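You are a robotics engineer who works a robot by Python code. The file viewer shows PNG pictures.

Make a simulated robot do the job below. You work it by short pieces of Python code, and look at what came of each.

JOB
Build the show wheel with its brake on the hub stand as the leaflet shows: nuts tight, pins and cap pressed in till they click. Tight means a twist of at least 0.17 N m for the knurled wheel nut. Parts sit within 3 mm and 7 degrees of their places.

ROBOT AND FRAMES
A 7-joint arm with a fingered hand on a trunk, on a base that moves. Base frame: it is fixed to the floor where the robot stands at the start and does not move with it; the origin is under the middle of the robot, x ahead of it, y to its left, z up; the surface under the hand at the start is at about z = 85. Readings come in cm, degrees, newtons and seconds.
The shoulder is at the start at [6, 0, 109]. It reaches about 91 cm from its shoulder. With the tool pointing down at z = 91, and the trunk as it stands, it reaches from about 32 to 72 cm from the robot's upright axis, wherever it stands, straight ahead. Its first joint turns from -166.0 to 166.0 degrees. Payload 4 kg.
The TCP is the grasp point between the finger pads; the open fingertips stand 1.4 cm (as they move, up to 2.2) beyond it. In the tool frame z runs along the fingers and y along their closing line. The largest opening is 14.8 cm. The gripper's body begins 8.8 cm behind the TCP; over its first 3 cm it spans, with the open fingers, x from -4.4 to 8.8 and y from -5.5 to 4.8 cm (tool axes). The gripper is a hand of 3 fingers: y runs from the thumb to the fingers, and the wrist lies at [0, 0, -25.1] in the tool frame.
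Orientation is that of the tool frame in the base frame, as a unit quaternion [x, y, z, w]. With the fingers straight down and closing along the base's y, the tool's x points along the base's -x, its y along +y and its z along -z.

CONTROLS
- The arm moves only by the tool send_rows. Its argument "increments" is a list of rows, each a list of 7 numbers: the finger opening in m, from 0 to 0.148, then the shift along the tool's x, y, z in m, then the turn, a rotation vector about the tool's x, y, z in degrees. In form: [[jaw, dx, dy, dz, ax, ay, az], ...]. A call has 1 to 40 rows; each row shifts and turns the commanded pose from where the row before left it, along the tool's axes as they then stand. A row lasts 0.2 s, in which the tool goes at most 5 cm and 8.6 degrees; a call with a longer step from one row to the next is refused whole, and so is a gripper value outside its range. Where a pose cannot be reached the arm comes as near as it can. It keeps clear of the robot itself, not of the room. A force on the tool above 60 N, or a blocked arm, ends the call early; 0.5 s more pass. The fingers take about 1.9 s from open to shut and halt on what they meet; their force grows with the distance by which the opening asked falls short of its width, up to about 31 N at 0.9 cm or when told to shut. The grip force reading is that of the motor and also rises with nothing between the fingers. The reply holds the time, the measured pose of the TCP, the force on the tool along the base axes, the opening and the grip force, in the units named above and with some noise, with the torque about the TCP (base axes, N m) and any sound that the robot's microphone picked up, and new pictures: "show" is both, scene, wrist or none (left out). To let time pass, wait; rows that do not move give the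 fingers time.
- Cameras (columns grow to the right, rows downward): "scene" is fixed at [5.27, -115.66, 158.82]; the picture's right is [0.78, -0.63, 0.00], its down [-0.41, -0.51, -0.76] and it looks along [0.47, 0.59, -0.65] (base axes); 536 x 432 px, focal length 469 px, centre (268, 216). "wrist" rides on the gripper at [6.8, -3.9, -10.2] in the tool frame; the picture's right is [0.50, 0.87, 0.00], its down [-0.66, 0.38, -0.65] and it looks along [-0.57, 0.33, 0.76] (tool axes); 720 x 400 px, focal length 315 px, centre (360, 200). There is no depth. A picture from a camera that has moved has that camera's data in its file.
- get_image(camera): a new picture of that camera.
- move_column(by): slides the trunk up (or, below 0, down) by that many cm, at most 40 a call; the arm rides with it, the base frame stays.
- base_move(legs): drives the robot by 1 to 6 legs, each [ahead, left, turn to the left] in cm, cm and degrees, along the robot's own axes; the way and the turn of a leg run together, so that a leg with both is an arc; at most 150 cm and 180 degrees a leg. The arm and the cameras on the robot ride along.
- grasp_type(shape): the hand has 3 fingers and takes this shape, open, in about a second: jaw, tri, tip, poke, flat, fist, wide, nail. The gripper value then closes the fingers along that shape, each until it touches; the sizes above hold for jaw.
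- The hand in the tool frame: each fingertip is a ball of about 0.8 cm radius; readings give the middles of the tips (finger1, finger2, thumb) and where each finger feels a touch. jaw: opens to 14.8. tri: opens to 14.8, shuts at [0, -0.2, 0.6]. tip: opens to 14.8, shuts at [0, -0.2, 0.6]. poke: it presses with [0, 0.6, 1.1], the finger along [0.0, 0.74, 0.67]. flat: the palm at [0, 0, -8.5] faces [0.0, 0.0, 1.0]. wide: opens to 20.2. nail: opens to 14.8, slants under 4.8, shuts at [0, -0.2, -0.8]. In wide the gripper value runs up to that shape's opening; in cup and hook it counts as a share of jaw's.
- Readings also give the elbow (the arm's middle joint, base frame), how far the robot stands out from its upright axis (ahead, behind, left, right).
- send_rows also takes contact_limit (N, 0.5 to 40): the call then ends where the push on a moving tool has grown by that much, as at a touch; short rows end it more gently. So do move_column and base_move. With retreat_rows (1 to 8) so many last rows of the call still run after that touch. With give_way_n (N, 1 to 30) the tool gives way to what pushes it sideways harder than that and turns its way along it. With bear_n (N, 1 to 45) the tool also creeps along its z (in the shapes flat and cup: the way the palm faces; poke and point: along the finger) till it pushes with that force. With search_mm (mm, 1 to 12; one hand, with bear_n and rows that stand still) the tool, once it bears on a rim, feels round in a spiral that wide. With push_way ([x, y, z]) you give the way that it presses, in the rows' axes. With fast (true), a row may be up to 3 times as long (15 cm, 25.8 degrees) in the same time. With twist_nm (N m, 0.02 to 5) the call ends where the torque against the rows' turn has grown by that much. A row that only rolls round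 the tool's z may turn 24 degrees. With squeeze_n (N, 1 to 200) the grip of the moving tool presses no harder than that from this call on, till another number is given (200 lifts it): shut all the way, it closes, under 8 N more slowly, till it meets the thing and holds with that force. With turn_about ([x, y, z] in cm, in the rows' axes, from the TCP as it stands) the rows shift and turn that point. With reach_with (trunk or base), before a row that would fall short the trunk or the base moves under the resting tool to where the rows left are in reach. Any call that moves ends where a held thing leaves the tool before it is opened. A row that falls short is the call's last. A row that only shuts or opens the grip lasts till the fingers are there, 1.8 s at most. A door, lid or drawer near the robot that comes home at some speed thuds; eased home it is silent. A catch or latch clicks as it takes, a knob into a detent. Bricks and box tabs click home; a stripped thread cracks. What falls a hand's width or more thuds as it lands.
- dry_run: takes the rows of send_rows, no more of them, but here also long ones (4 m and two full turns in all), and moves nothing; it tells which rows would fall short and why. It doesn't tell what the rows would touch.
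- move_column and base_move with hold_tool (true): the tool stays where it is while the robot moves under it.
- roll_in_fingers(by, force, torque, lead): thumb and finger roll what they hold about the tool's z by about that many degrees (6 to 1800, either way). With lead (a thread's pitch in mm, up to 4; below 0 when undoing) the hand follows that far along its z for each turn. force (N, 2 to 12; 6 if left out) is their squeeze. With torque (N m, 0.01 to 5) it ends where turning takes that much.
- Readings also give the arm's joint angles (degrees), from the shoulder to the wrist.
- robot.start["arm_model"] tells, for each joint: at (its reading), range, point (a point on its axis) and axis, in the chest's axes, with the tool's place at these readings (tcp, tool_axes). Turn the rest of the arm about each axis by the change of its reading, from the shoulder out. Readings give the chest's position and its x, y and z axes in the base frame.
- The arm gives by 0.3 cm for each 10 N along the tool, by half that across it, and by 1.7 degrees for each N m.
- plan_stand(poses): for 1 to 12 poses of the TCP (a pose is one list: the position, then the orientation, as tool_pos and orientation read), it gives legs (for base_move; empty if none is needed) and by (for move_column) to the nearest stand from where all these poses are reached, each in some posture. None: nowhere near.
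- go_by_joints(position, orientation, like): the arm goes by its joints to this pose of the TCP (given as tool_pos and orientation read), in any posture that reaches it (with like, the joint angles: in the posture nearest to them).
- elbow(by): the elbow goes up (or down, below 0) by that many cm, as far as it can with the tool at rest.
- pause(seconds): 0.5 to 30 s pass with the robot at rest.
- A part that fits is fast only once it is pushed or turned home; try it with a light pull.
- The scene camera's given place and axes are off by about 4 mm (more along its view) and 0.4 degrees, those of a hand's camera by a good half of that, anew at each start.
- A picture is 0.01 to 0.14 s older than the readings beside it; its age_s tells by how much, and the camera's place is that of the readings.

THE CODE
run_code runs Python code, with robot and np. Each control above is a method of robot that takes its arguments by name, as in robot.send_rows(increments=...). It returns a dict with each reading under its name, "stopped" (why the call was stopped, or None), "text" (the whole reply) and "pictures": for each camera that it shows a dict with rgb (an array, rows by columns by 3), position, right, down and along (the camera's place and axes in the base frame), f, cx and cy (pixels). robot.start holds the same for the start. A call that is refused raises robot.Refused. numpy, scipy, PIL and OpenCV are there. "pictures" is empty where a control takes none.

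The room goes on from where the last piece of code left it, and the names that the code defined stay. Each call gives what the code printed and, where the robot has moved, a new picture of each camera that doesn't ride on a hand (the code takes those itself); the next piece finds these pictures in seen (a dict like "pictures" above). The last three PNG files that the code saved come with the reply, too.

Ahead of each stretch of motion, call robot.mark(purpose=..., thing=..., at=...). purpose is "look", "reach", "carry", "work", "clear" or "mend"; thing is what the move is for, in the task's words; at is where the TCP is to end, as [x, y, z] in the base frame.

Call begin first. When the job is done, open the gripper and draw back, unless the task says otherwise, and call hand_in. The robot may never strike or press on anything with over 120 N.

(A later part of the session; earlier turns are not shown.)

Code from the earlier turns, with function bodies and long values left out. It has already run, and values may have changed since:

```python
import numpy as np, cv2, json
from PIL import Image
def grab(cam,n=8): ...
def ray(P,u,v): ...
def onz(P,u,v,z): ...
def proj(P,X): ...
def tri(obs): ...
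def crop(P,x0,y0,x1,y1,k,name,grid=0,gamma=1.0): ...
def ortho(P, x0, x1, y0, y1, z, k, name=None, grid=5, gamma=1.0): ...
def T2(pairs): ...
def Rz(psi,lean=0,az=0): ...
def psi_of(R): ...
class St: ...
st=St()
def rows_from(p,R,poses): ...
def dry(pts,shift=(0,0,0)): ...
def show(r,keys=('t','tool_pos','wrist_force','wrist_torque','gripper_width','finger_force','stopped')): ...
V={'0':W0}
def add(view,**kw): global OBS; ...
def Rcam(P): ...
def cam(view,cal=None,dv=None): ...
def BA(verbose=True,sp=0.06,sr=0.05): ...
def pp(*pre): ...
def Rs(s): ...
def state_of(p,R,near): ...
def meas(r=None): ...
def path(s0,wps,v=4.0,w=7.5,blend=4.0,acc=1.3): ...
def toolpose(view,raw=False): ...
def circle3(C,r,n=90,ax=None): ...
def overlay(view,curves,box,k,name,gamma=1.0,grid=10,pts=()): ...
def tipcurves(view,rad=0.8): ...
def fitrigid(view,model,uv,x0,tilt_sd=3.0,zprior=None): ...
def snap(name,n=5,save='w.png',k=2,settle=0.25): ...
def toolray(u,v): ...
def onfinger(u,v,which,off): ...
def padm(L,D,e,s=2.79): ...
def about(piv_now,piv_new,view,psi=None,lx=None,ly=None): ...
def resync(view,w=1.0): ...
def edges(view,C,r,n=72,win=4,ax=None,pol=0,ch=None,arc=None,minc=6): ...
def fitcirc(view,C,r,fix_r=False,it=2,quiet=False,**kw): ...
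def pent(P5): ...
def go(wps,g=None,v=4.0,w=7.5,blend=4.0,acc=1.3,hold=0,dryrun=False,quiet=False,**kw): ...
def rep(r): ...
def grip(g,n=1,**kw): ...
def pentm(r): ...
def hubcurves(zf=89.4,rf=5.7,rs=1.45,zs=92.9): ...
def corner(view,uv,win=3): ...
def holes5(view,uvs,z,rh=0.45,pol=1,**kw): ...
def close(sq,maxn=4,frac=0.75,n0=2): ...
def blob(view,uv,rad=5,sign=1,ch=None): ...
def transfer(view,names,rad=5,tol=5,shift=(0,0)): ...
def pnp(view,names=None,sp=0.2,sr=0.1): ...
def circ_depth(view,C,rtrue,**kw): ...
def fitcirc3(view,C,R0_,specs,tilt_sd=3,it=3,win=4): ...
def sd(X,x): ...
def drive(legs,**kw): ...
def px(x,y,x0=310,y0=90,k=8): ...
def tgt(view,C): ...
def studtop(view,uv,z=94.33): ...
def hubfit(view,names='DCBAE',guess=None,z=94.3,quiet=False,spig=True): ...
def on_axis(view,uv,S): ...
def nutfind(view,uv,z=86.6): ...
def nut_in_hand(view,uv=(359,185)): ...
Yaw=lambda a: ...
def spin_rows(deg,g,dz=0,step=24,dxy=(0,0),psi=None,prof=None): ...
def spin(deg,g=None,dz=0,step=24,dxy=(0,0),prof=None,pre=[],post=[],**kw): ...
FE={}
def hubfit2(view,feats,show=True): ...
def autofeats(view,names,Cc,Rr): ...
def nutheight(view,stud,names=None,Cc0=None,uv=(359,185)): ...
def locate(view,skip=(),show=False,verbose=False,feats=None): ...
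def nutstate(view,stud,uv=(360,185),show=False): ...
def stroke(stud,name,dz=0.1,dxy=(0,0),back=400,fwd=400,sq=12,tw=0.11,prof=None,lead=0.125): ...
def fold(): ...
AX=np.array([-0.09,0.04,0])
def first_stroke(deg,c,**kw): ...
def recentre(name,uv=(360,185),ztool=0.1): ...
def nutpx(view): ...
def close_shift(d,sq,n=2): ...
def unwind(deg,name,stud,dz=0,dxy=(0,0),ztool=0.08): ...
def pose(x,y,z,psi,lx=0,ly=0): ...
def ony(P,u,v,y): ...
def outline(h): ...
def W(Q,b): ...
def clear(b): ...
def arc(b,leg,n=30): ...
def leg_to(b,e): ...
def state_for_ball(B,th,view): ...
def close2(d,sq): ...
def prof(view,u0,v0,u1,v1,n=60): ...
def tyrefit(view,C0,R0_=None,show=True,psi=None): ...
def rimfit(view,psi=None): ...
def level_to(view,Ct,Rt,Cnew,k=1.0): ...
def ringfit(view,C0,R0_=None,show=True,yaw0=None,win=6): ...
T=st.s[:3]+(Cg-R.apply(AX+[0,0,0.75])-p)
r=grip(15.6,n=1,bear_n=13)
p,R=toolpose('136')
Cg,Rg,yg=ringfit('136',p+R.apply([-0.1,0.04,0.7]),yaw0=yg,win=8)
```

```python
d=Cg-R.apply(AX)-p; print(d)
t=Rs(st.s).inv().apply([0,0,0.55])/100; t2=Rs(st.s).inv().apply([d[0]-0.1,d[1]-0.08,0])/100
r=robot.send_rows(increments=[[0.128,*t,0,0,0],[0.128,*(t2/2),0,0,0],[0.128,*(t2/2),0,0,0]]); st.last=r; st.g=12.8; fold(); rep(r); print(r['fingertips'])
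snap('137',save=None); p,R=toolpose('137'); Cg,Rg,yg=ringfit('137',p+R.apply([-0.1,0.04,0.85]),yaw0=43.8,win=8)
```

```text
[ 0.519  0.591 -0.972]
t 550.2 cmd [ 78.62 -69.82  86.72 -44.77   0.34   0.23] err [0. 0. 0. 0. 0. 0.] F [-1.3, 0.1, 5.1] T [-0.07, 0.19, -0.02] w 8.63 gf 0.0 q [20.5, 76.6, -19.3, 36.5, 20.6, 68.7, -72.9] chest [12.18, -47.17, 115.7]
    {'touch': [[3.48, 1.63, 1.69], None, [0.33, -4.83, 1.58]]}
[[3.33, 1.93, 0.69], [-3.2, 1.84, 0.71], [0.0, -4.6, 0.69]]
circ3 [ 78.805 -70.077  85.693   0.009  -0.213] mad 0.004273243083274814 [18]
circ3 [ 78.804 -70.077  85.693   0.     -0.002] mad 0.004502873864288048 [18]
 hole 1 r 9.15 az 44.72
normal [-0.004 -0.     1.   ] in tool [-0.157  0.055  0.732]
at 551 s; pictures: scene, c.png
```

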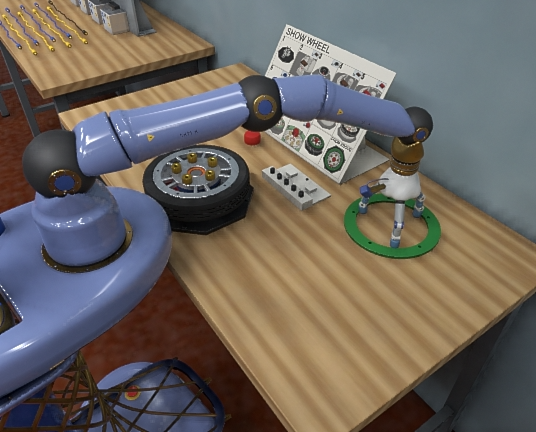

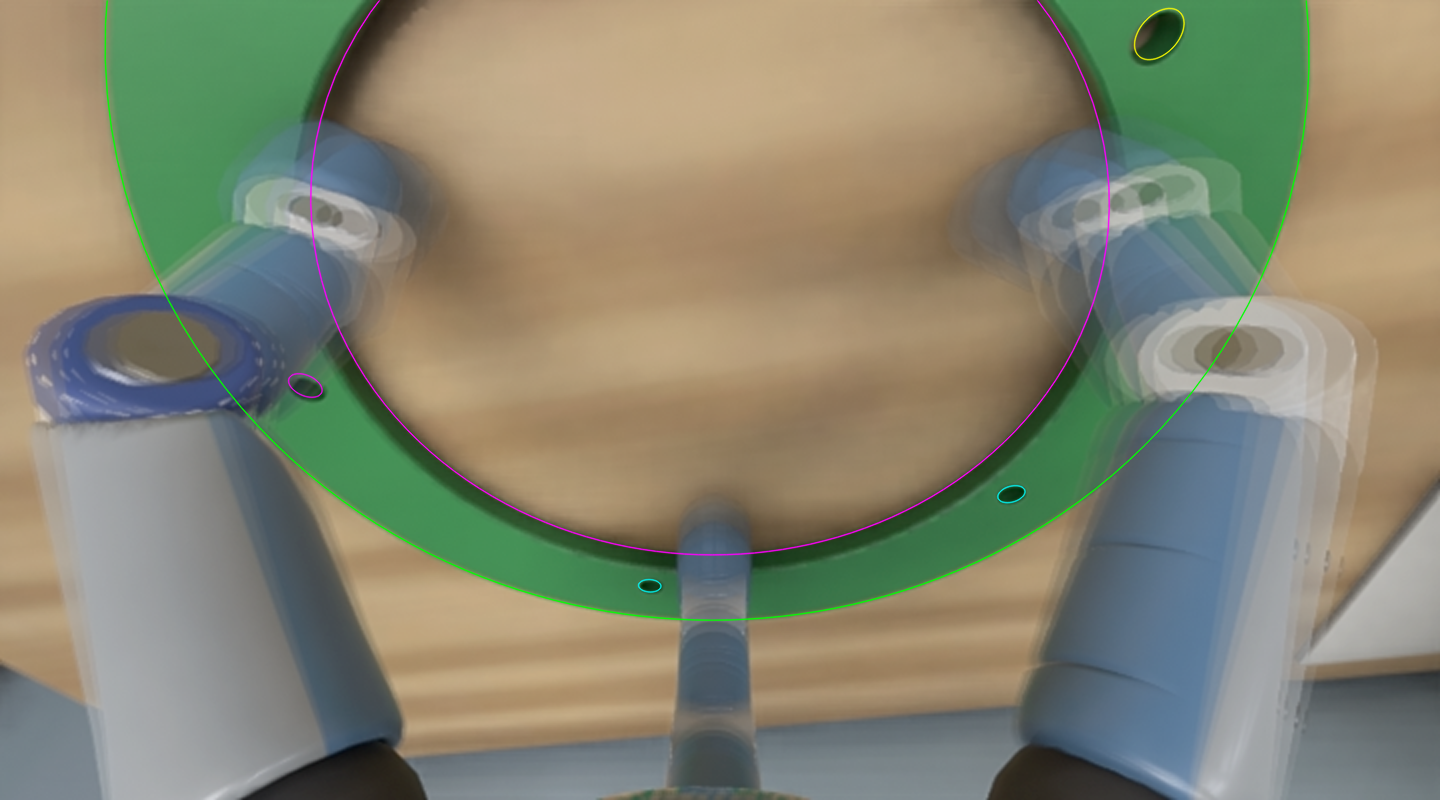

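```python
import inspect
r=robot.pause(seconds=0.5)
print(r['text'])
v=snap('138',save='w.png')
print(st.s, st.g)
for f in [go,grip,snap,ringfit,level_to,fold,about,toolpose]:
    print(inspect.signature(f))
```

```text
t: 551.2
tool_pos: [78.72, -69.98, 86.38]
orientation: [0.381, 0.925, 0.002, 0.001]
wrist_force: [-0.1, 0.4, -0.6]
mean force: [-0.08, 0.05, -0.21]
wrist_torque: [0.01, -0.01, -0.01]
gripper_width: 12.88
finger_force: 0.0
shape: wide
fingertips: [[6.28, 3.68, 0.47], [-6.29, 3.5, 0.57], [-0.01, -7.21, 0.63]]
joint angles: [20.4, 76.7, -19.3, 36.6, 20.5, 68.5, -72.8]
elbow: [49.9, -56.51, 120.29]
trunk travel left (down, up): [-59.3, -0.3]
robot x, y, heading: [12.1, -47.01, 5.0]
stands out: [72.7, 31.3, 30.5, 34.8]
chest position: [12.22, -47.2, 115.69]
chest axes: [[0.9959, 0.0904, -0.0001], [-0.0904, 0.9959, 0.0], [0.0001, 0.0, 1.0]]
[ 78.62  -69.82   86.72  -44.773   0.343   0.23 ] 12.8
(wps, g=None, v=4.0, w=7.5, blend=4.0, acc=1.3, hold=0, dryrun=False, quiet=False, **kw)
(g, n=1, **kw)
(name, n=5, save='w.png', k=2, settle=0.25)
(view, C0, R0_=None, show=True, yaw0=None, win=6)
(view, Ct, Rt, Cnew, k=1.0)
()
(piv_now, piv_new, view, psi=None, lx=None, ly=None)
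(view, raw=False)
at 551 s; pictures: scene, w.png
```

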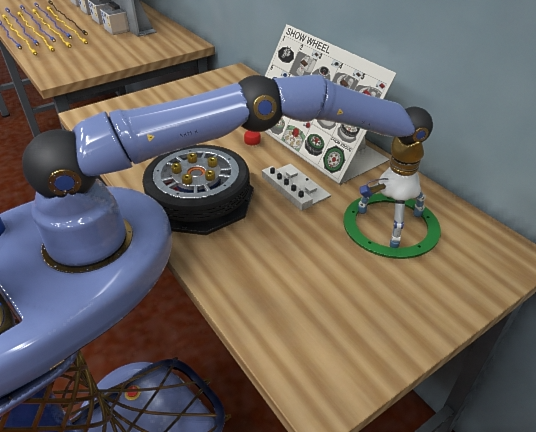

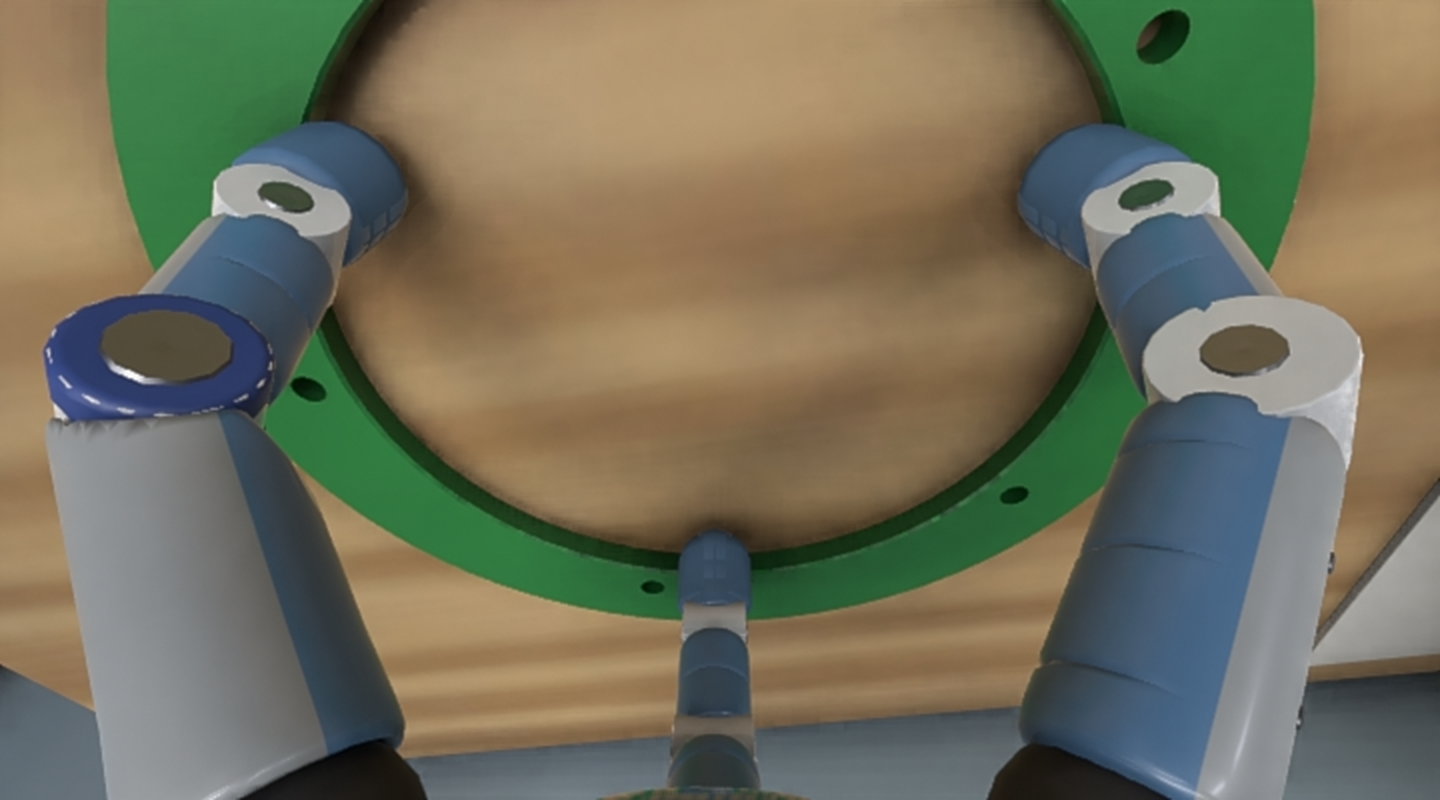

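```python
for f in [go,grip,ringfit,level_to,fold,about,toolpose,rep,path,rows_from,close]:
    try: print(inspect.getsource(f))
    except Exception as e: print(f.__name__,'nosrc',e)
Cg,Rg,yg=ringfit('138',Cg,Rg,yaw0=yg)
print(Cg,yg)
p,R=toolpose('138'); print(p, R.T@(Cg-p), R.T@Rg[:,2])
```

```text
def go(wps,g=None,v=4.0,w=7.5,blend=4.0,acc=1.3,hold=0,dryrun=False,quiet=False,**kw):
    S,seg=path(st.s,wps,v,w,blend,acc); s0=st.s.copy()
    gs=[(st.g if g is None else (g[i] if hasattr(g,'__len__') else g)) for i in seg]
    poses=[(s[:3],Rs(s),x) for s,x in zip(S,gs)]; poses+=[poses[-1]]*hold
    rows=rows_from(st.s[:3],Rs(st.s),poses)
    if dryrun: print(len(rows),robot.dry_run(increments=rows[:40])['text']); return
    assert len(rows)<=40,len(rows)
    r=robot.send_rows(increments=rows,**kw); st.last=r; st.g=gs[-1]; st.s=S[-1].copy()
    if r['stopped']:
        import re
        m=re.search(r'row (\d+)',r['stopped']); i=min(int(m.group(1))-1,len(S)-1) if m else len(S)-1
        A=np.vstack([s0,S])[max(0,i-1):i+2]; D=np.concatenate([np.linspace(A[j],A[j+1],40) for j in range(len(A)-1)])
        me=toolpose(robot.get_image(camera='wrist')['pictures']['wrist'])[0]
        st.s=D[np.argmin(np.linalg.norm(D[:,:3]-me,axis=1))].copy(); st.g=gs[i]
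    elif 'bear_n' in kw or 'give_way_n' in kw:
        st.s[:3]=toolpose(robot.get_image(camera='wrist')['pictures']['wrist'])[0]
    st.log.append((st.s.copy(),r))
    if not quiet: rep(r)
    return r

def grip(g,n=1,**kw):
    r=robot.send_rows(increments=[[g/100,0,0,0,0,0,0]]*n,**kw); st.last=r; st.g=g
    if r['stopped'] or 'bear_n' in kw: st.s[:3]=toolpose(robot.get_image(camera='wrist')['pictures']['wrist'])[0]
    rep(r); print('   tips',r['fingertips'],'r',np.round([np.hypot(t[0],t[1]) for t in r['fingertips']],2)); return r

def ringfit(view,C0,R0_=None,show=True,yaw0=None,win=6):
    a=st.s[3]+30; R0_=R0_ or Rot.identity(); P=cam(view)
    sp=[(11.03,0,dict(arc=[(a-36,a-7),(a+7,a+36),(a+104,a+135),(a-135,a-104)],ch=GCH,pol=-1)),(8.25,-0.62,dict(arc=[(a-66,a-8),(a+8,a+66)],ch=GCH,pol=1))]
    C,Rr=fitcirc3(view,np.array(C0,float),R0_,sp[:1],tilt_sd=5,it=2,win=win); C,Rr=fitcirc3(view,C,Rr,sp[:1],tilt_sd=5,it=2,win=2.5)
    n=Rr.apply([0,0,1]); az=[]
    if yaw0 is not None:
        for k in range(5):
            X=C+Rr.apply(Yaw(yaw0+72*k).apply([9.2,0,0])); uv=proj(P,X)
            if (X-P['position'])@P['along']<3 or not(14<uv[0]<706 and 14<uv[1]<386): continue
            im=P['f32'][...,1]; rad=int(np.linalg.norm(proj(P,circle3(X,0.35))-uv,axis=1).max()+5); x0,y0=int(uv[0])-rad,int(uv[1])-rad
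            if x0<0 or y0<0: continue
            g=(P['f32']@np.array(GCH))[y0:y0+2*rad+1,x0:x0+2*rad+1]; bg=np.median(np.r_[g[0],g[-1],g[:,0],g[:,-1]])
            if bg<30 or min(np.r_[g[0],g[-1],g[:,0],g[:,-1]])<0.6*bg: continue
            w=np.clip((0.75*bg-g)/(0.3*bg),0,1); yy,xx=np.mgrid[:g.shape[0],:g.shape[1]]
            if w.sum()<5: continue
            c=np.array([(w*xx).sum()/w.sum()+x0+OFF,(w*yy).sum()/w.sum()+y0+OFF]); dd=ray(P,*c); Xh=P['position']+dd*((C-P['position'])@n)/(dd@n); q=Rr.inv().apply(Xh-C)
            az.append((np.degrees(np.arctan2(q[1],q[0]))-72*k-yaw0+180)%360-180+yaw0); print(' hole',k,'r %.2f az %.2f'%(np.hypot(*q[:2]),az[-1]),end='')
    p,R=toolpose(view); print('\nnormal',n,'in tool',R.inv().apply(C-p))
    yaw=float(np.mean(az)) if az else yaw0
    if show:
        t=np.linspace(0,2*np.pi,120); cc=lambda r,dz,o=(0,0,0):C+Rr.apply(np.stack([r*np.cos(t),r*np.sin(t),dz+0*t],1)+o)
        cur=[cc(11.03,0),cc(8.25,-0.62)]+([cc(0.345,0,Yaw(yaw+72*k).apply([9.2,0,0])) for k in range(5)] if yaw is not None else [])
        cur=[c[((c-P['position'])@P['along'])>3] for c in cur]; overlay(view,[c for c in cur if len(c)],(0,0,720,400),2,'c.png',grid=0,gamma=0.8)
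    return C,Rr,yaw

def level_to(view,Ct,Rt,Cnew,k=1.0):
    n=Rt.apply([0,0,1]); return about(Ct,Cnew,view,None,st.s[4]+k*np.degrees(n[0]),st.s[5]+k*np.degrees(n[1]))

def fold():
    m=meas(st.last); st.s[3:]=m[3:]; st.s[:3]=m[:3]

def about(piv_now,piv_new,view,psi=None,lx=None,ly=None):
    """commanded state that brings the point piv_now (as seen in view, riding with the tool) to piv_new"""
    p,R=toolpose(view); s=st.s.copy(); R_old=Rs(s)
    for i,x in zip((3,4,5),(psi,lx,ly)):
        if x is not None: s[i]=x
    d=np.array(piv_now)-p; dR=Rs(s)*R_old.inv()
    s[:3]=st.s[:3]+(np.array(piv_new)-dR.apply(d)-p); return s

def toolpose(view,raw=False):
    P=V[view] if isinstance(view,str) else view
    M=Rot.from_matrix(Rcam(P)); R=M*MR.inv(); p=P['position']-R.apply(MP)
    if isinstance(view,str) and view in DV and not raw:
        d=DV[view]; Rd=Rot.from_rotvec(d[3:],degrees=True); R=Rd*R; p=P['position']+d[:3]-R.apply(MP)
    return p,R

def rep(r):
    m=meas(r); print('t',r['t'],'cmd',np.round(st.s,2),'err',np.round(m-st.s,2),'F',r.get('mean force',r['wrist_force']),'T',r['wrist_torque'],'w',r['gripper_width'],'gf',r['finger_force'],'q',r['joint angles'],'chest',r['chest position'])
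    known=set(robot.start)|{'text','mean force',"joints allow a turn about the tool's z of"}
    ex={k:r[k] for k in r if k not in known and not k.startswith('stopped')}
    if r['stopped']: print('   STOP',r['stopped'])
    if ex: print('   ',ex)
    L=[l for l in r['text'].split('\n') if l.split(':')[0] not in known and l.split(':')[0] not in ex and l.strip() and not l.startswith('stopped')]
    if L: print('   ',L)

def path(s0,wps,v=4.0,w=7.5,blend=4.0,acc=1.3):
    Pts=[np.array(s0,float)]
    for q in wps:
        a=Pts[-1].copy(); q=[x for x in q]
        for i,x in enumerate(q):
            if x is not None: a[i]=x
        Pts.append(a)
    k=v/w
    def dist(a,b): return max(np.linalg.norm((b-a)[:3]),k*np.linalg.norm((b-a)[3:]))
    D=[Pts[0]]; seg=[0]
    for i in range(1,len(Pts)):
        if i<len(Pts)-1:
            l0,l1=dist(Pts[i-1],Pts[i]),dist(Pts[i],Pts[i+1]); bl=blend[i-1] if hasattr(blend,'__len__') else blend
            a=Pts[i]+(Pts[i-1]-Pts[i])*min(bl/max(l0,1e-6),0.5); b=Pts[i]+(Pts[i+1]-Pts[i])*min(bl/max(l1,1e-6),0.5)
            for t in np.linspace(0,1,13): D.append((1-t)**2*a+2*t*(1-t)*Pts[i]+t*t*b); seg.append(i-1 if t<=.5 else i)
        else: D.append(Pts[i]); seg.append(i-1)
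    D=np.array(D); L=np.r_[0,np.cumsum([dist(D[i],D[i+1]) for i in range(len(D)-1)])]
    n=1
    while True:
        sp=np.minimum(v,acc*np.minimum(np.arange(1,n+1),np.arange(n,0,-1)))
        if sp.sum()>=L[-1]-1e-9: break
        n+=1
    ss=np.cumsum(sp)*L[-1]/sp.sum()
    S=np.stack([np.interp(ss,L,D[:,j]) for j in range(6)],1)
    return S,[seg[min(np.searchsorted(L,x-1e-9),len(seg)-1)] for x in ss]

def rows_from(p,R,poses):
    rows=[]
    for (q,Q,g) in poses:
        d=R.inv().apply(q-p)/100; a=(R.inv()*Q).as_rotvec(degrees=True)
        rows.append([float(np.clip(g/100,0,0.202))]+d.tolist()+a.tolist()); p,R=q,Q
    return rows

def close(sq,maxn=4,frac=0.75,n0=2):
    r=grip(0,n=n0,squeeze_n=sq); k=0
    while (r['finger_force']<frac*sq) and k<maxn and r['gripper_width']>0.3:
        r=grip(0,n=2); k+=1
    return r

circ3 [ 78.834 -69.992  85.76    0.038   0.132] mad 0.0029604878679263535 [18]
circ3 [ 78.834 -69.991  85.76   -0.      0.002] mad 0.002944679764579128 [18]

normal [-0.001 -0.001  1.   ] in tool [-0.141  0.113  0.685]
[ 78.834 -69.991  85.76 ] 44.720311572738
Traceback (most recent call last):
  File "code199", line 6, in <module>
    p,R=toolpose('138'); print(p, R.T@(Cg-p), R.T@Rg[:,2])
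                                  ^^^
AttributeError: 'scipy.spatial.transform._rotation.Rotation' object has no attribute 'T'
at 551 s; pictures: c.png
```

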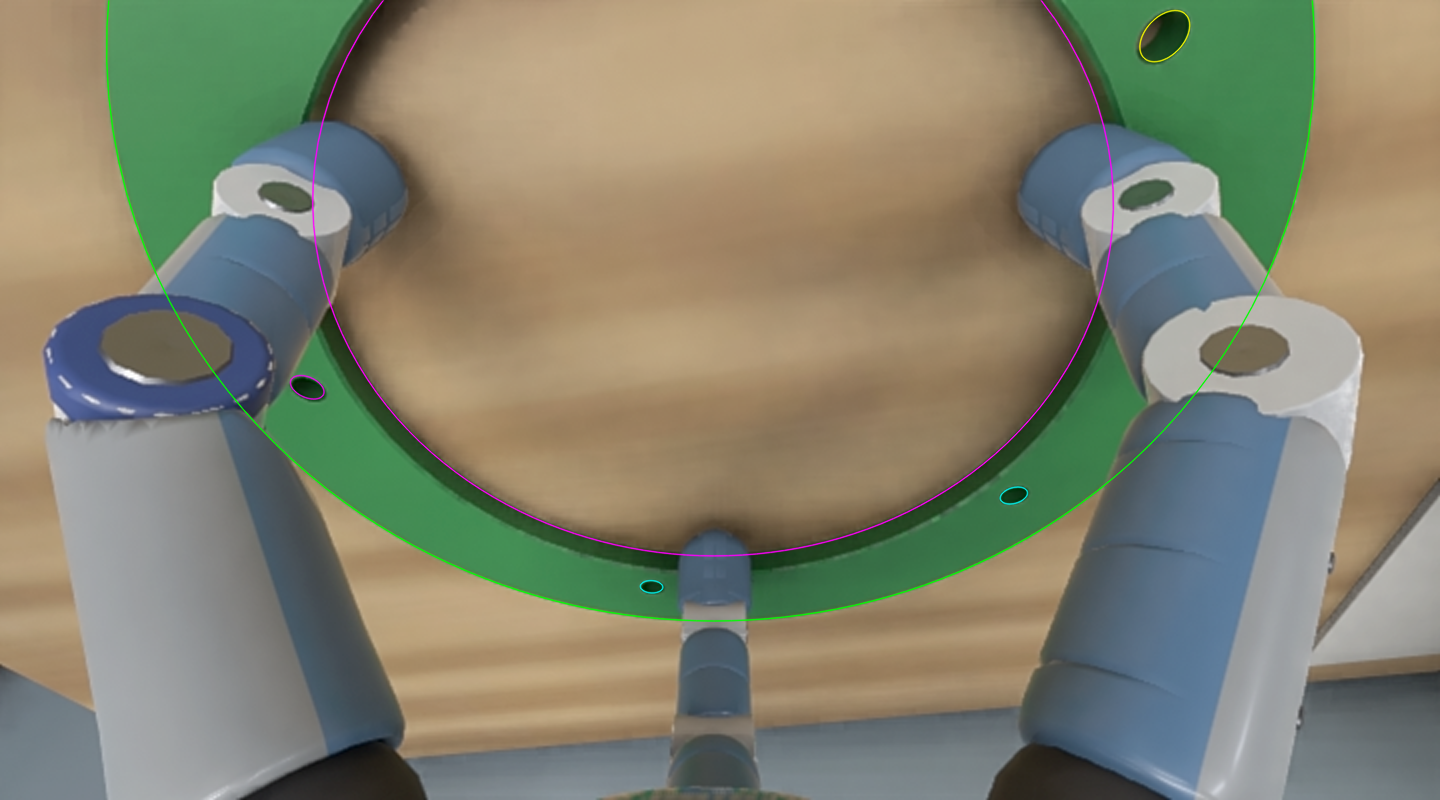

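```python
for s,r in st.log[-10:]:
    print(r['t'],np.round(s,2),r['tool_pos'],'F',r['wrist_force'],'w',r['gripper_width'],'gf',r['finger_force'],r['fingertips'],r.get('touches',r.get('touch')))
print([k for k in V][-14:])
print(st.last['text'])
s=grab('scene',5)
crop(s,330,150,450,270,8,'s.png',grid=0)
```

```text
499.1 [ 45.76 -61.96  89.64 -30.     0.     0.  ] [45.78, -62.14, 89.48] F [-0.7, -0.7, 0.6] w 16.0 gf 0.1 [[7.59, 4.38, 0.24], [-7.55, 4.38, 0.29], [0.01, -8.85, 0.18]] None
515.3 [ 49.1  -33.3   99.8  -30.     1.25   1.5 ] [49.07, -33.29, 99.6] F [0.5, 0.0, -5.7] w 17.24 gf 0.1 [[7.71, 4.4, 0.39], [-7.83, 4.54, 0.31], [-0.04, -10.3, -1.04]] [[8.12, 5.24, 0.84], [-8.39, 5.39, 0.61], [0.41, -11.04, -1.25]]
521.5 [ 49.3  -32.56  98.09 -30.     2.31   3.81] [49.34, -32.7, 97.89] F [-0.5, -0.5, -4.9] w 17.24 gf 0.1 [[7.71, 4.5, 0.45], [-7.83, 4.54, 0.31], [-0.04, -10.3, -1.04]] [[8.06, 5.31, 0.78], [-8.4, 5.42, 0.6], [0.43, -11.0, -1.14]]
526.3 [ 49.25 -32.44  94.69 -30.     2.11   3.61] [49.35, -32.54, 94.43] F [1.2, 2.3, -8.1] w 17.24 gf 0.1 [[7.7, 4.57, 0.44], [-7.96, 4.6, 0.22], [-0.03, -10.53, -1.1]] [[8.03, 5.18, 0.64], [-8.6, 5.03, 0.48], [0.02, -11.04, -1.37]]
532.0 [ 77.6 -71.4  91.5 -45.    0.    0. ] [77.75, -71.25, 91.59] F [0.3, 0.3, 0.0] w 11.87 gf 0.2 [[5.82, 3.4, 0.58], [-5.92, 3.42, 0.63], [-0.04, -6.79, 0.6]] None
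533.3 [ 77.71 -71.04  86.96 -45.     0.     0.  ] [77.74, -71.13, 87.18] F [0.1, -0.3, 0.0] w 12.14 gf 0.0 [[6.06, 3.53, 0.6], [-6.01, 3.51, 0.64], [-0.02, -6.93, 0.61]] None
534.6 [ 77.71 -71.04  86.11 -45.     0.     0.  ] [77.78, -70.93, 86.37] F [-0.5, -0.2, 1.9] w 12.14 gf 0.1 [[6.06, 3.53, 0.6], [-6.01, 3.51, 0.64], [-0.02, -6.93, 0.61]] [[6.36, 3.58, 1.37], None, None]
537.8 [ 77.56 -70.97  88.16 -45.     0.     0.  ] [77.57, -70.88, 88.32] F [-0.2, -0.5, -2.8] w 14.41 gf 0.1 [[6.72, 4.08, 0.66], [-6.66, 3.96, 0.78], [-0.01, -7.5, 0.8]] [[7.27, 4.56, 0.7], [-7.52, 4.13, 0.71], [-0.5, -8.09, 1.28]]
538.9 [ 77.56 -70.97  87.88 -45.    -0.04  -0.04] [77.65, -70.92, 88.1] F [-0.1, -1.5, -0.2] w 13.88 gf 0.2 [[6.72, 3.88, 0.64], [-6.7, 3.83, 0.61], [-0.05, -7.81, 0.63]] None
540.2 [ 78.22 -70.35  86.51 -45.     0.     0.  ] [78.18, -70.24, 86.63] F [-0.3, 0.0, 0.1] w 12.23 gf 0.0 [[5.89, 3.39, 0.75], [-5.93, 3.41, 0.59], [0.02, -6.99, 0.51]] None
['127', '128', '129', '130', 'S16', '131', '132', '133', '134', '135', 'S17', '136', '137', '138']
t: 550.2
tool_pos: [78.62, -69.82, 86.72]
orientation: [0.381, 0.925, 0.003, 0.002]
wrist_force: [-1.3, 0.1, 5.1]
wrist_torque: [-0.07, 0.19, -0.02]
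gripper_width: 8.63
finger_force: 0.0
shape: wide
fingertips: [[3.33, 1.93, 0.69], [-3.2, 1.84, 0.71], [0.0, -4.6, 0.69]]
touch: [[3.48, 1.63, 1.69], -, [0.33, -4.83, 1.58]]
joint angles: [20.5, 76.6, -19.3, 36.5, 20.6, 68.7, -72.9]
elbow: [49.81, -56.67, 120.28]
joints allow a turn about the tool's z of: [250.0, -110.0]
trunk travel left (down, up): [-59.3, -0.3]
robot x, y, heading: [12.09, -47.01, 5.0]
stands out: [71.2, 31.3, 30.5, 34.4]
chest position: [12.18, -47.17, 115.7]
chest axes: [[0.9959, 0.0904, 0.0002], [-0.0904, 0.9959, -0.0003], [-0.0002, 0.0002, 1.0]]
at 551 s; pictures: s.png
```

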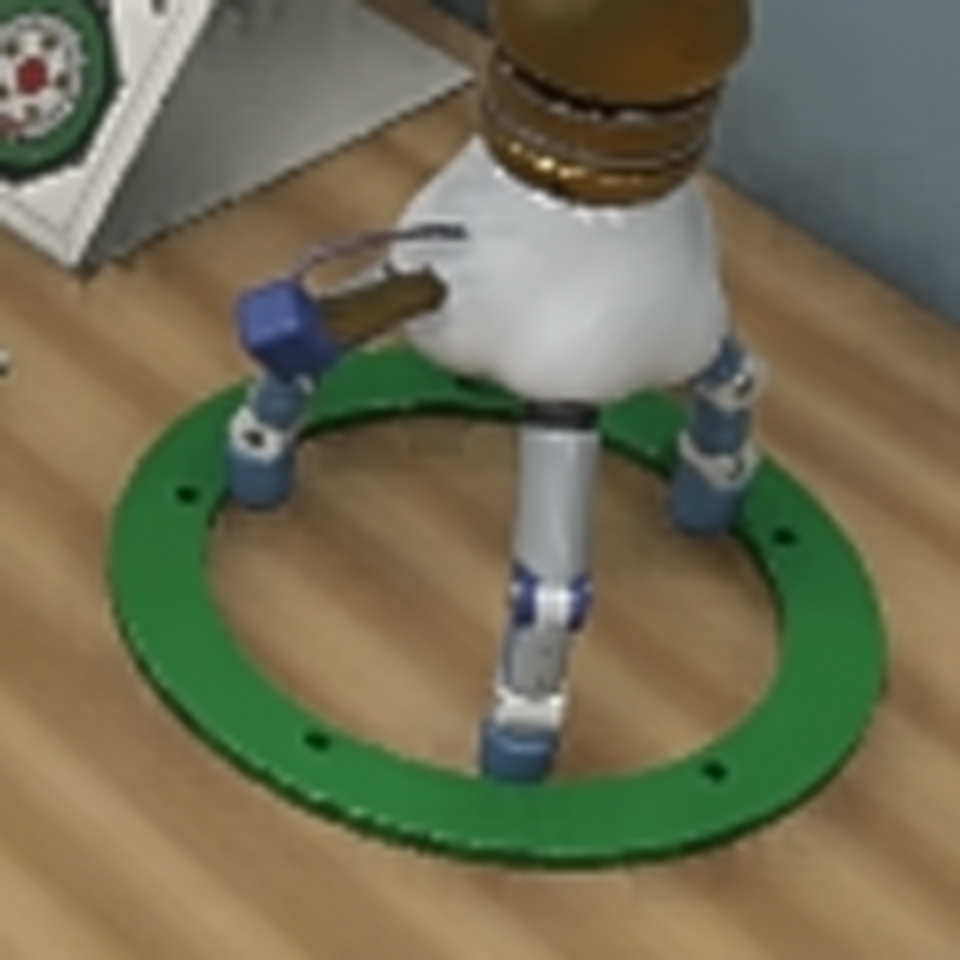

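```python
st.last=r=robot.pause(seconds=0.5) if False else r
st.s=np.array([78.72,-69.98,86.40,-44.77,0.1,0.1]); m=meas(r); print(m); st.s[3:]=m[3:]
robot.mark(purpose='mend',thing='green ring',at=[78.75,-70.0,86.1])
go([[78.76,-70.02,86.1,None,0,0]],g=13.6,v=0.15,w=0.3,hold=2,contact_limit=7)
print(st.last['fingertips'],st.last.get('touch'))
snap('139')
Cg,Rg,yg=ringfit('139',Cg,Rg,yaw0=yg,show=False)
```

```text
[ 78.18  -70.24   86.63  -44.922   0.168  -0.193]
t 552.7 cmd [ 78.76 -70.02  86.1  -44.92   0.     0.  ] err [0.12 0.08 0.19 0.15 0.09 0.21] F [-0.45, 1.31, 2.71] T [-0.08, -0.14, -0.03] w 13.51 gf 0.0 q [20.9, 77.9, -19.3, 34.3, 20.5, 69.7, -72.4] chest [12.18, -47.18, 115.69]
    {'touch': [None, [-7.11, 3.91, 1.34], [-0.36, -8.08, 0.74]]}
[[6.57, 3.75, 0.49], [-6.61, 3.74, 0.6], [-0.06, -7.59, 0.52]] [None, [-7.11, 3.91, 1.34], [-0.36, -8.08, 0.74]]
circ3 [ 78.847 -70.009  85.782  -0.038   0.156] mad 0.003335576052992728 [18]
circ3 [ 78.848 -70.01   85.783   0.001   0.007] mad 0.0033129194257446315 [18]

normal [ 0.001 -0.     1.   ] in tool [-0.052  0.102  0.578]
at 553 s; pictures: scene, w.png
```

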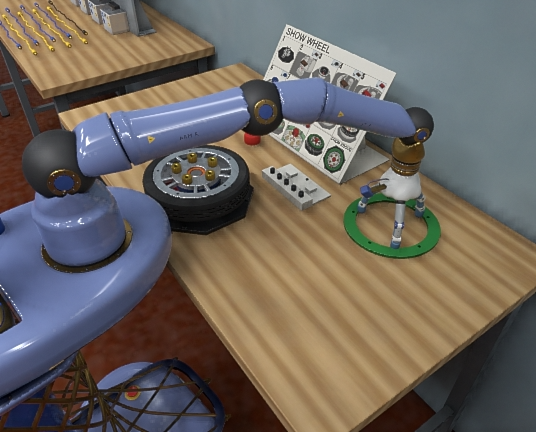

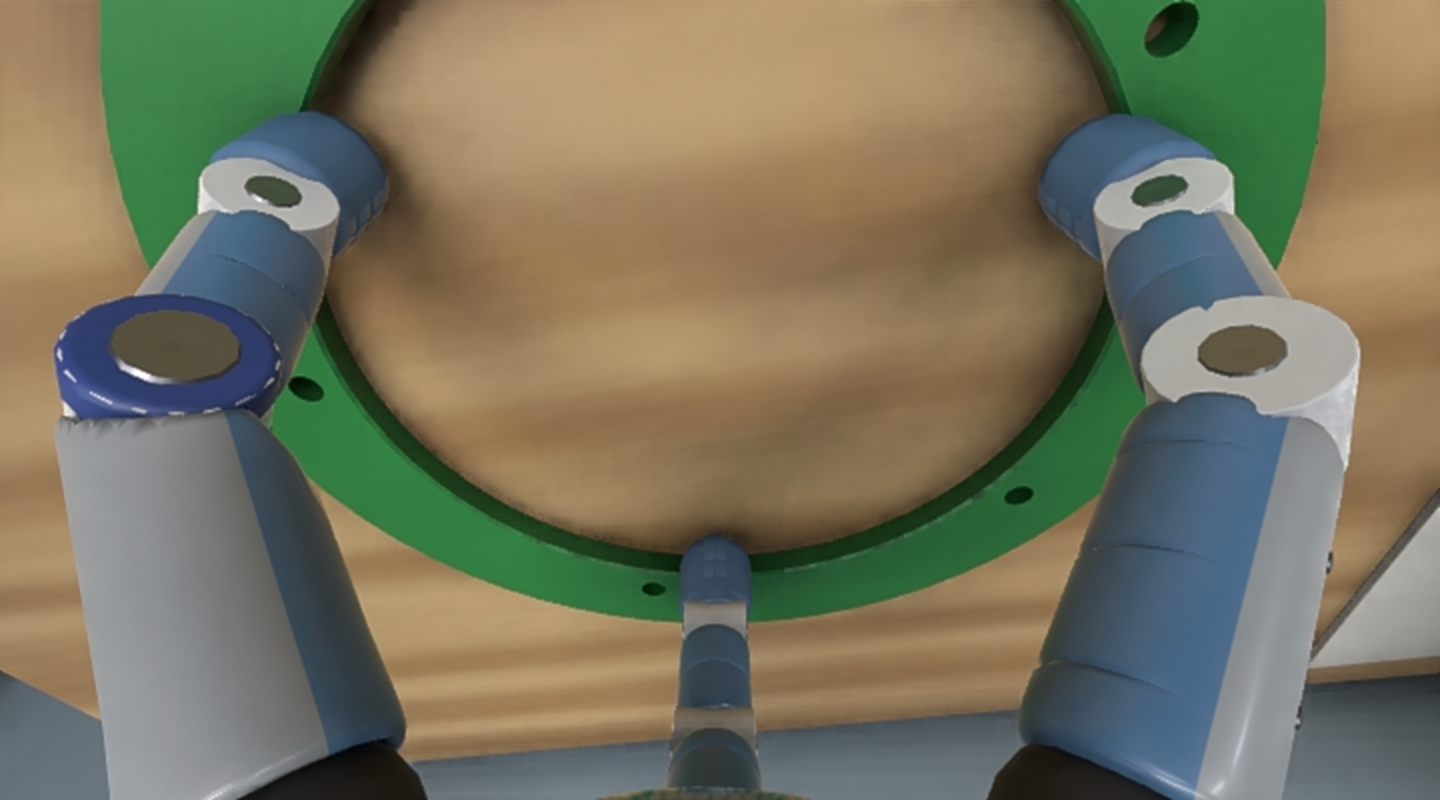

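```python
rows=[[0.14,0,0,0.0007,0,0,0],[0.146,0,0,0.0005,0,0,0],[0.151,0,0,0.0002,0,0,0],[0.152,0,0,0.0001,0,0,0]]
r=robot.send_rows(increments=rows); st.last=r; st.g=15.2; st.s[2]-=0.15; rep(r); print(r['fingertips'])
snap('140')
Cg,Rg,yg=ringfit('140',Cg,Rg,yaw0=yg,show=False)
```

```text
t 559.2 cmd [ 78.76 -70.02  85.95 -44.92   0.     0.  ] err [-0.05 -0.19  0.7   0.11  0.04  0.11] F [-2.1, -3.4, 13.3] T [0.01, -0.03, 0.09] w 14.39 gf 0.0 q [21.0, 77.9, -19.4, 33.9, 20.3, 70.2, -72.4] chest [11.99, -47.19, 115.67]
    {'touch': [[7.54, 4.19, 1.12], [-7.56, 4.17, 1.28], [-0.31, -7.94, 0.78]]}
[[6.74, 4.02, 0.79], [-6.83, 4.06, 0.9], [0.02, -7.18, 0.7]]
circ3 [ 79.01  -69.866  85.711   0.055  -0.381] mad 0.0017142987840728097 [17]
circ3 [ 79.009 -69.864  85.711  -0.007  -0.004] mad 0.0013817464307503968 [17]
 hole 1 r 9.16 az 44.38
normal [-0.005 -0.001  1.   ] in tool [-0.076  0.514  0.876]
at 560 s; pictures: scene, w.png
```

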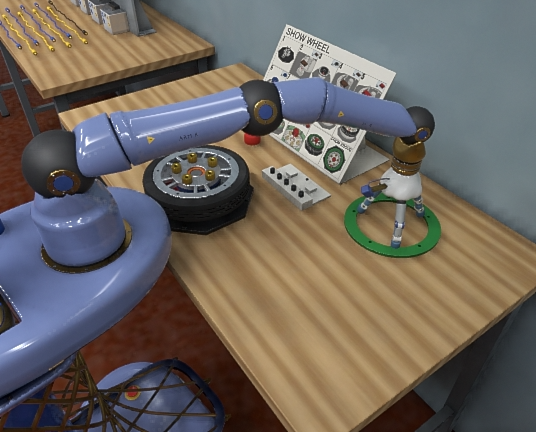

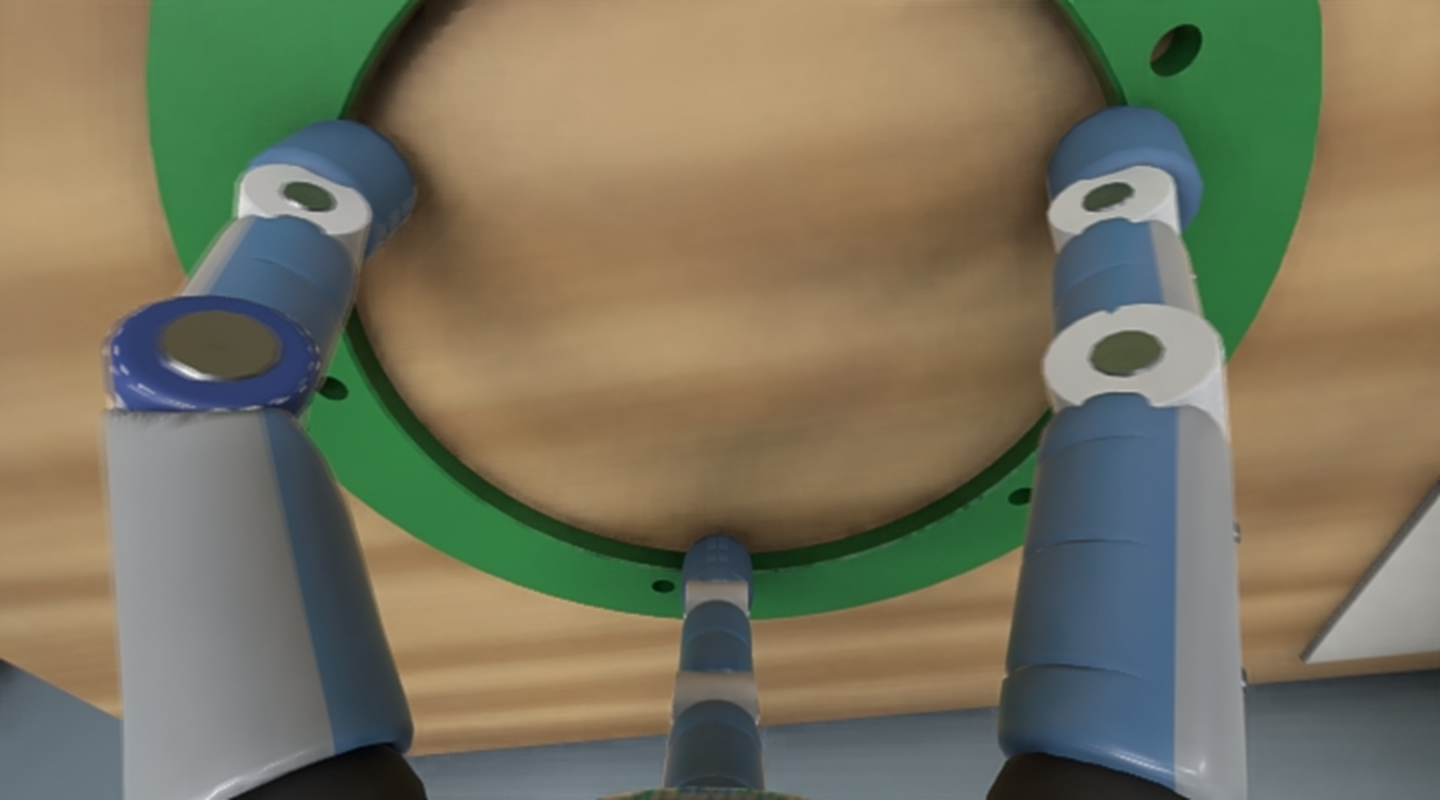

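```python
robot.mark(purpose='carry',thing='green ring',at=[78.76,-70.02,87.6])
go([[None,None,87.6,None,None,None]],v=0.5,acc=0.25)
print(st.last['fingertips'])
snap('141')
p,R=toolpose('141')
Cg,Rg,yg=ringfit('141',p+R.apply([-0.08,0.3,1.0]),Rg,yaw0=yg,show=True); print(R.inv().apply(Rg.apply([0,0,1])))
```

```text
t 561.2 cmd [ 78.76 -70.02  87.6  -44.92   0.     0.  ] err [ 0.07  0.18 -0.19 -0.   -0.23  0.34] F [-0.4, 0.3, -0.3] T [-0.01, 0.0, 0.0] w 15.52 gf 0.1 q [20.7, 76.9, -19.3, 34.3, 20.1, 71.0, -72.1] chest [12.12, -47.11, 115.65]
[[7.4, 4.09, 0.51], [-7.37, 4.16, 0.52], [0.03, -8.4, 0.53]]
circ3 [ 78.832 -71.205  85.884  -0.085   0.429] mad 0.0026352174576711462 [14]
circ3 [ 78.813 -71.207  85.878  -0.011  -0.109] mad 0.002218089844657989 [14]
 hole 1 r 9.16 az 43.32
normal [0.    0.001 1.   ] in tool [-0.898 -0.714  1.726]
[ 0.006  0.001 -1.   ]
at 561 s; pictures: scene, w.png, c.png
```

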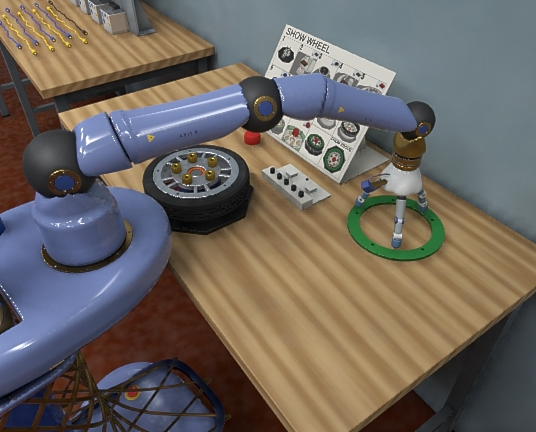

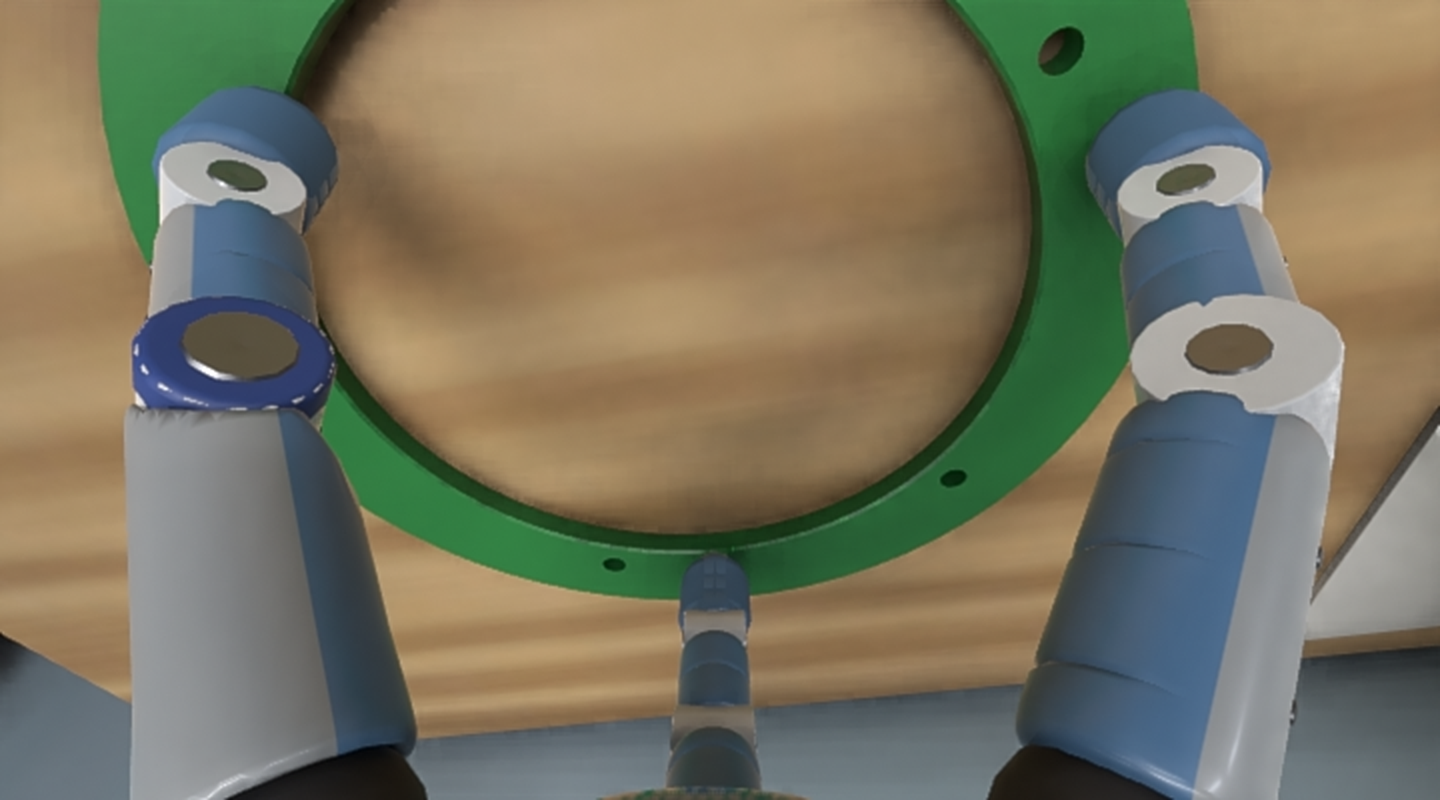

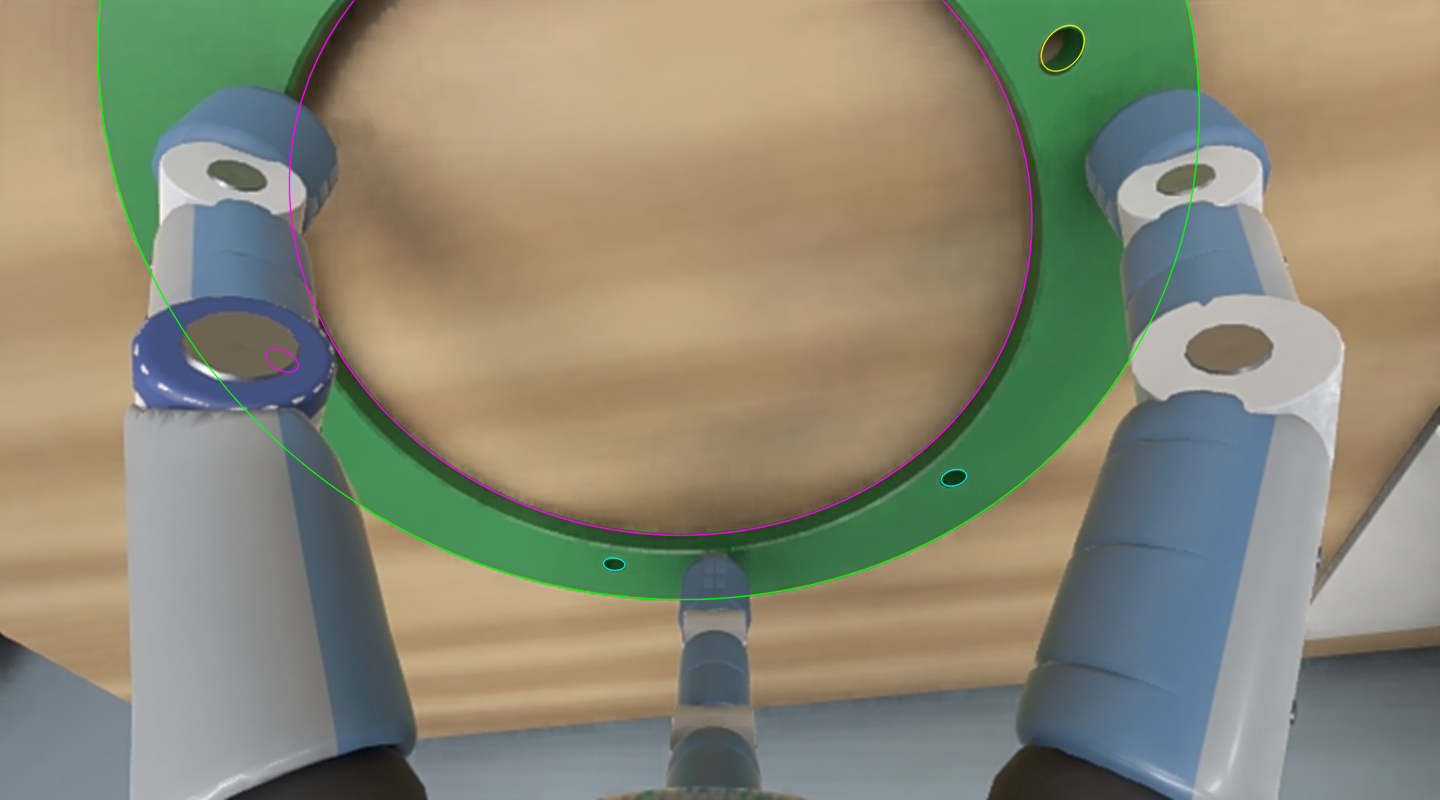

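```python
seenw=set()
for s,r in st.log:
    if r.get('shape')=='nail':
        print(r['t'],np.round(s,2),r['tool_pos'],'F',r['wrist_force'],'w',r['gripper_width'],'gf',r['finger_force'],r['fingertips'],r.get('touch'))
print(V['50'].keys())
print({k:(V[k].get('t')) for k in list(V)[:60]})
print({k:np.round(v[0],2) if isinstance(v,(tuple,list)) else v for k,v in FE.items()})
```

```text
113.9 [ 72.58 -30.22  85.5  -57.5    0.     0.  ] [72.5, -30.38, 85.54] F [-0.7, 0.2, 0.0] w 4.82 gf 0.0 [[2.79, 1.56, -0.9], [-2.8, 1.57, -0.81], [0.0, -3.16, -0.82]] None
118.7 [ 72.48 -30.42  88.12 -57.5    0.     0.  ] [72.53, -30.12, 88.2] F [-0.6, -0.6, 0.9] w 3.74 gf 4.6 [[2.3, 1.33, -0.77], [-2.19, 1.31, -0.79], [0.08, -2.71, -0.72]] [[1.8, 0.98, -0.82], [-1.71, 1.14, -0.86], [-0.1, -2.12, -0.87]]
121.7 [ 49.1  -33.3   95.3  -57.5  -12.65  -8.06] [48.95, -33.15, 95.2] F [-0.1, 1.4, 0.7] w 3.74 gf 4.7 [[2.3, 1.33, -0.77], [-2.13, 1.36, -0.82], [0.03, -2.6, -0.81]] [[1.84, 1.04, -0.81], [-1.79, 1.22, -0.71], [-0.02, -2.1, -0.79]]
123.4 [ 49.14 -33.55  92.7  -57.5  -12.65  -8.06] [49.12, -33.4, 92.66] F [0.5, -0.1, 2.2] w 3.73 gf 5.5 [[2.32, 1.4, -0.76], [-2.13, 1.36, -0.82], [0.03, -2.6, -0.81]] [[1.81, 0.97, -0.82], [-1.68, 1.09, -0.86], [-0.11, -1.98, -0.74]]
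126.1 [ 49.5 -33.   98.5 -50.    0.    0. ] [49.34, -32.98, 98.48] F [0.9, -0.1, -1.4] w 4.86 gf 0.1 [[2.65, 1.63, -0.83], [-2.82, 1.62, -0.72], [0.02, -3.21, -0.94]] None
dict_keys(['position', 'right', 'down', 'along', 'f', 'cx', 'cy', 'age_s', 'rgb', 'f32'])
{'0': None, '1': None, 'S': None, '2': None, '3': None, '4': None, '5': None, '6': None, '6b': None, '7': None, '8': None, '9': None, '10': None, '11': None, '11b': None, '12': None, '13': None, '14': None, '15': None, '16': None, '17': None, '18': None, '19': None, '20': None, '21': None, '22': None, '23': None, '24': None, '25': None, '26': None, '27': None, '28': None, '29': None, 'S3': None, '30': None, '31': None, '32': None, 'S4': None, '33': None, '34': None, '35': None, '36': None, '37': None, '38': None, '39': None, '40': None, '41': None, '42': None, '43': None, '44': None, '45': None, '46': None, '47': None, 'S5': None, '48': None, '49': None, '50': None, '51': None, '52': None, '53': None}
{'sD': array([4.6, 0. , 0. ]), 'nD': array([4.6 , 0.  , 0.59]), 'hD': array([ 9.2,  0. , -1. ]), 'sC': array([1.42, 4.37, 0.  ]), 'nC': array([1.42, 4.37, 0.59]), 'hC': array([ 2.84,  8.75, -1.  ]), 'sB': array([-3.72,  2.7 ,  0.  ]), 'nB': array([-3.72,  2.7 ,  0.59]), 'hB': array([-7.44,  5.41, -1.  ]), 'sA': array([-3.72, -2.7 ,  0.  ]), 'nA': array([-3.72, -2.7 ,  0.59]), 'hA': array([-7.44, -5.41, -1.  ]), 'sE': array([ 1.42, -4.37,  0.  ]), 'nE': array([ 1.42, -4.37,  0.59]), 'hE': array([ 2.84, -8.75, -1.  ]), 'spig': array([ 0.  ,  0.  , -1.48])}
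at 561 s; pictures: none, as the robot has not moved
```

```python
c=[]
for k in V:
    if k.startswith('S'): continue
    p,R=toolpose(k)
    if np.linalg.norm(p[:2]-[72.5,-30.3])<1 or (np.linalg.norm(p-[49.5,-33,98.5])<0.7): c.append(k); print(k,np.round(p,2))
for i,k in enumerate(c[-3:]):
    crop(V[k],180,80,540,340,4,'n%d.png'%i,grid=0,gamma=0.8)
```

```text
38 [ 72.1  -30.36  89.63]
39 [ 72.1  -30.2   86.47]
40 [ 72.09 -30.16  86.62]
41 [ 72.06 -30.13  88.08]
42 [ 71.89 -30.12  89.6 ]
43 [ 72.36 -30.48  85.3 ]
44 [ 72.48 -30.42  84.92]
128 [ 49.32 -32.88  97.9 ]
at 561 s; pictures: n0.png, n1.png, n2.png
```

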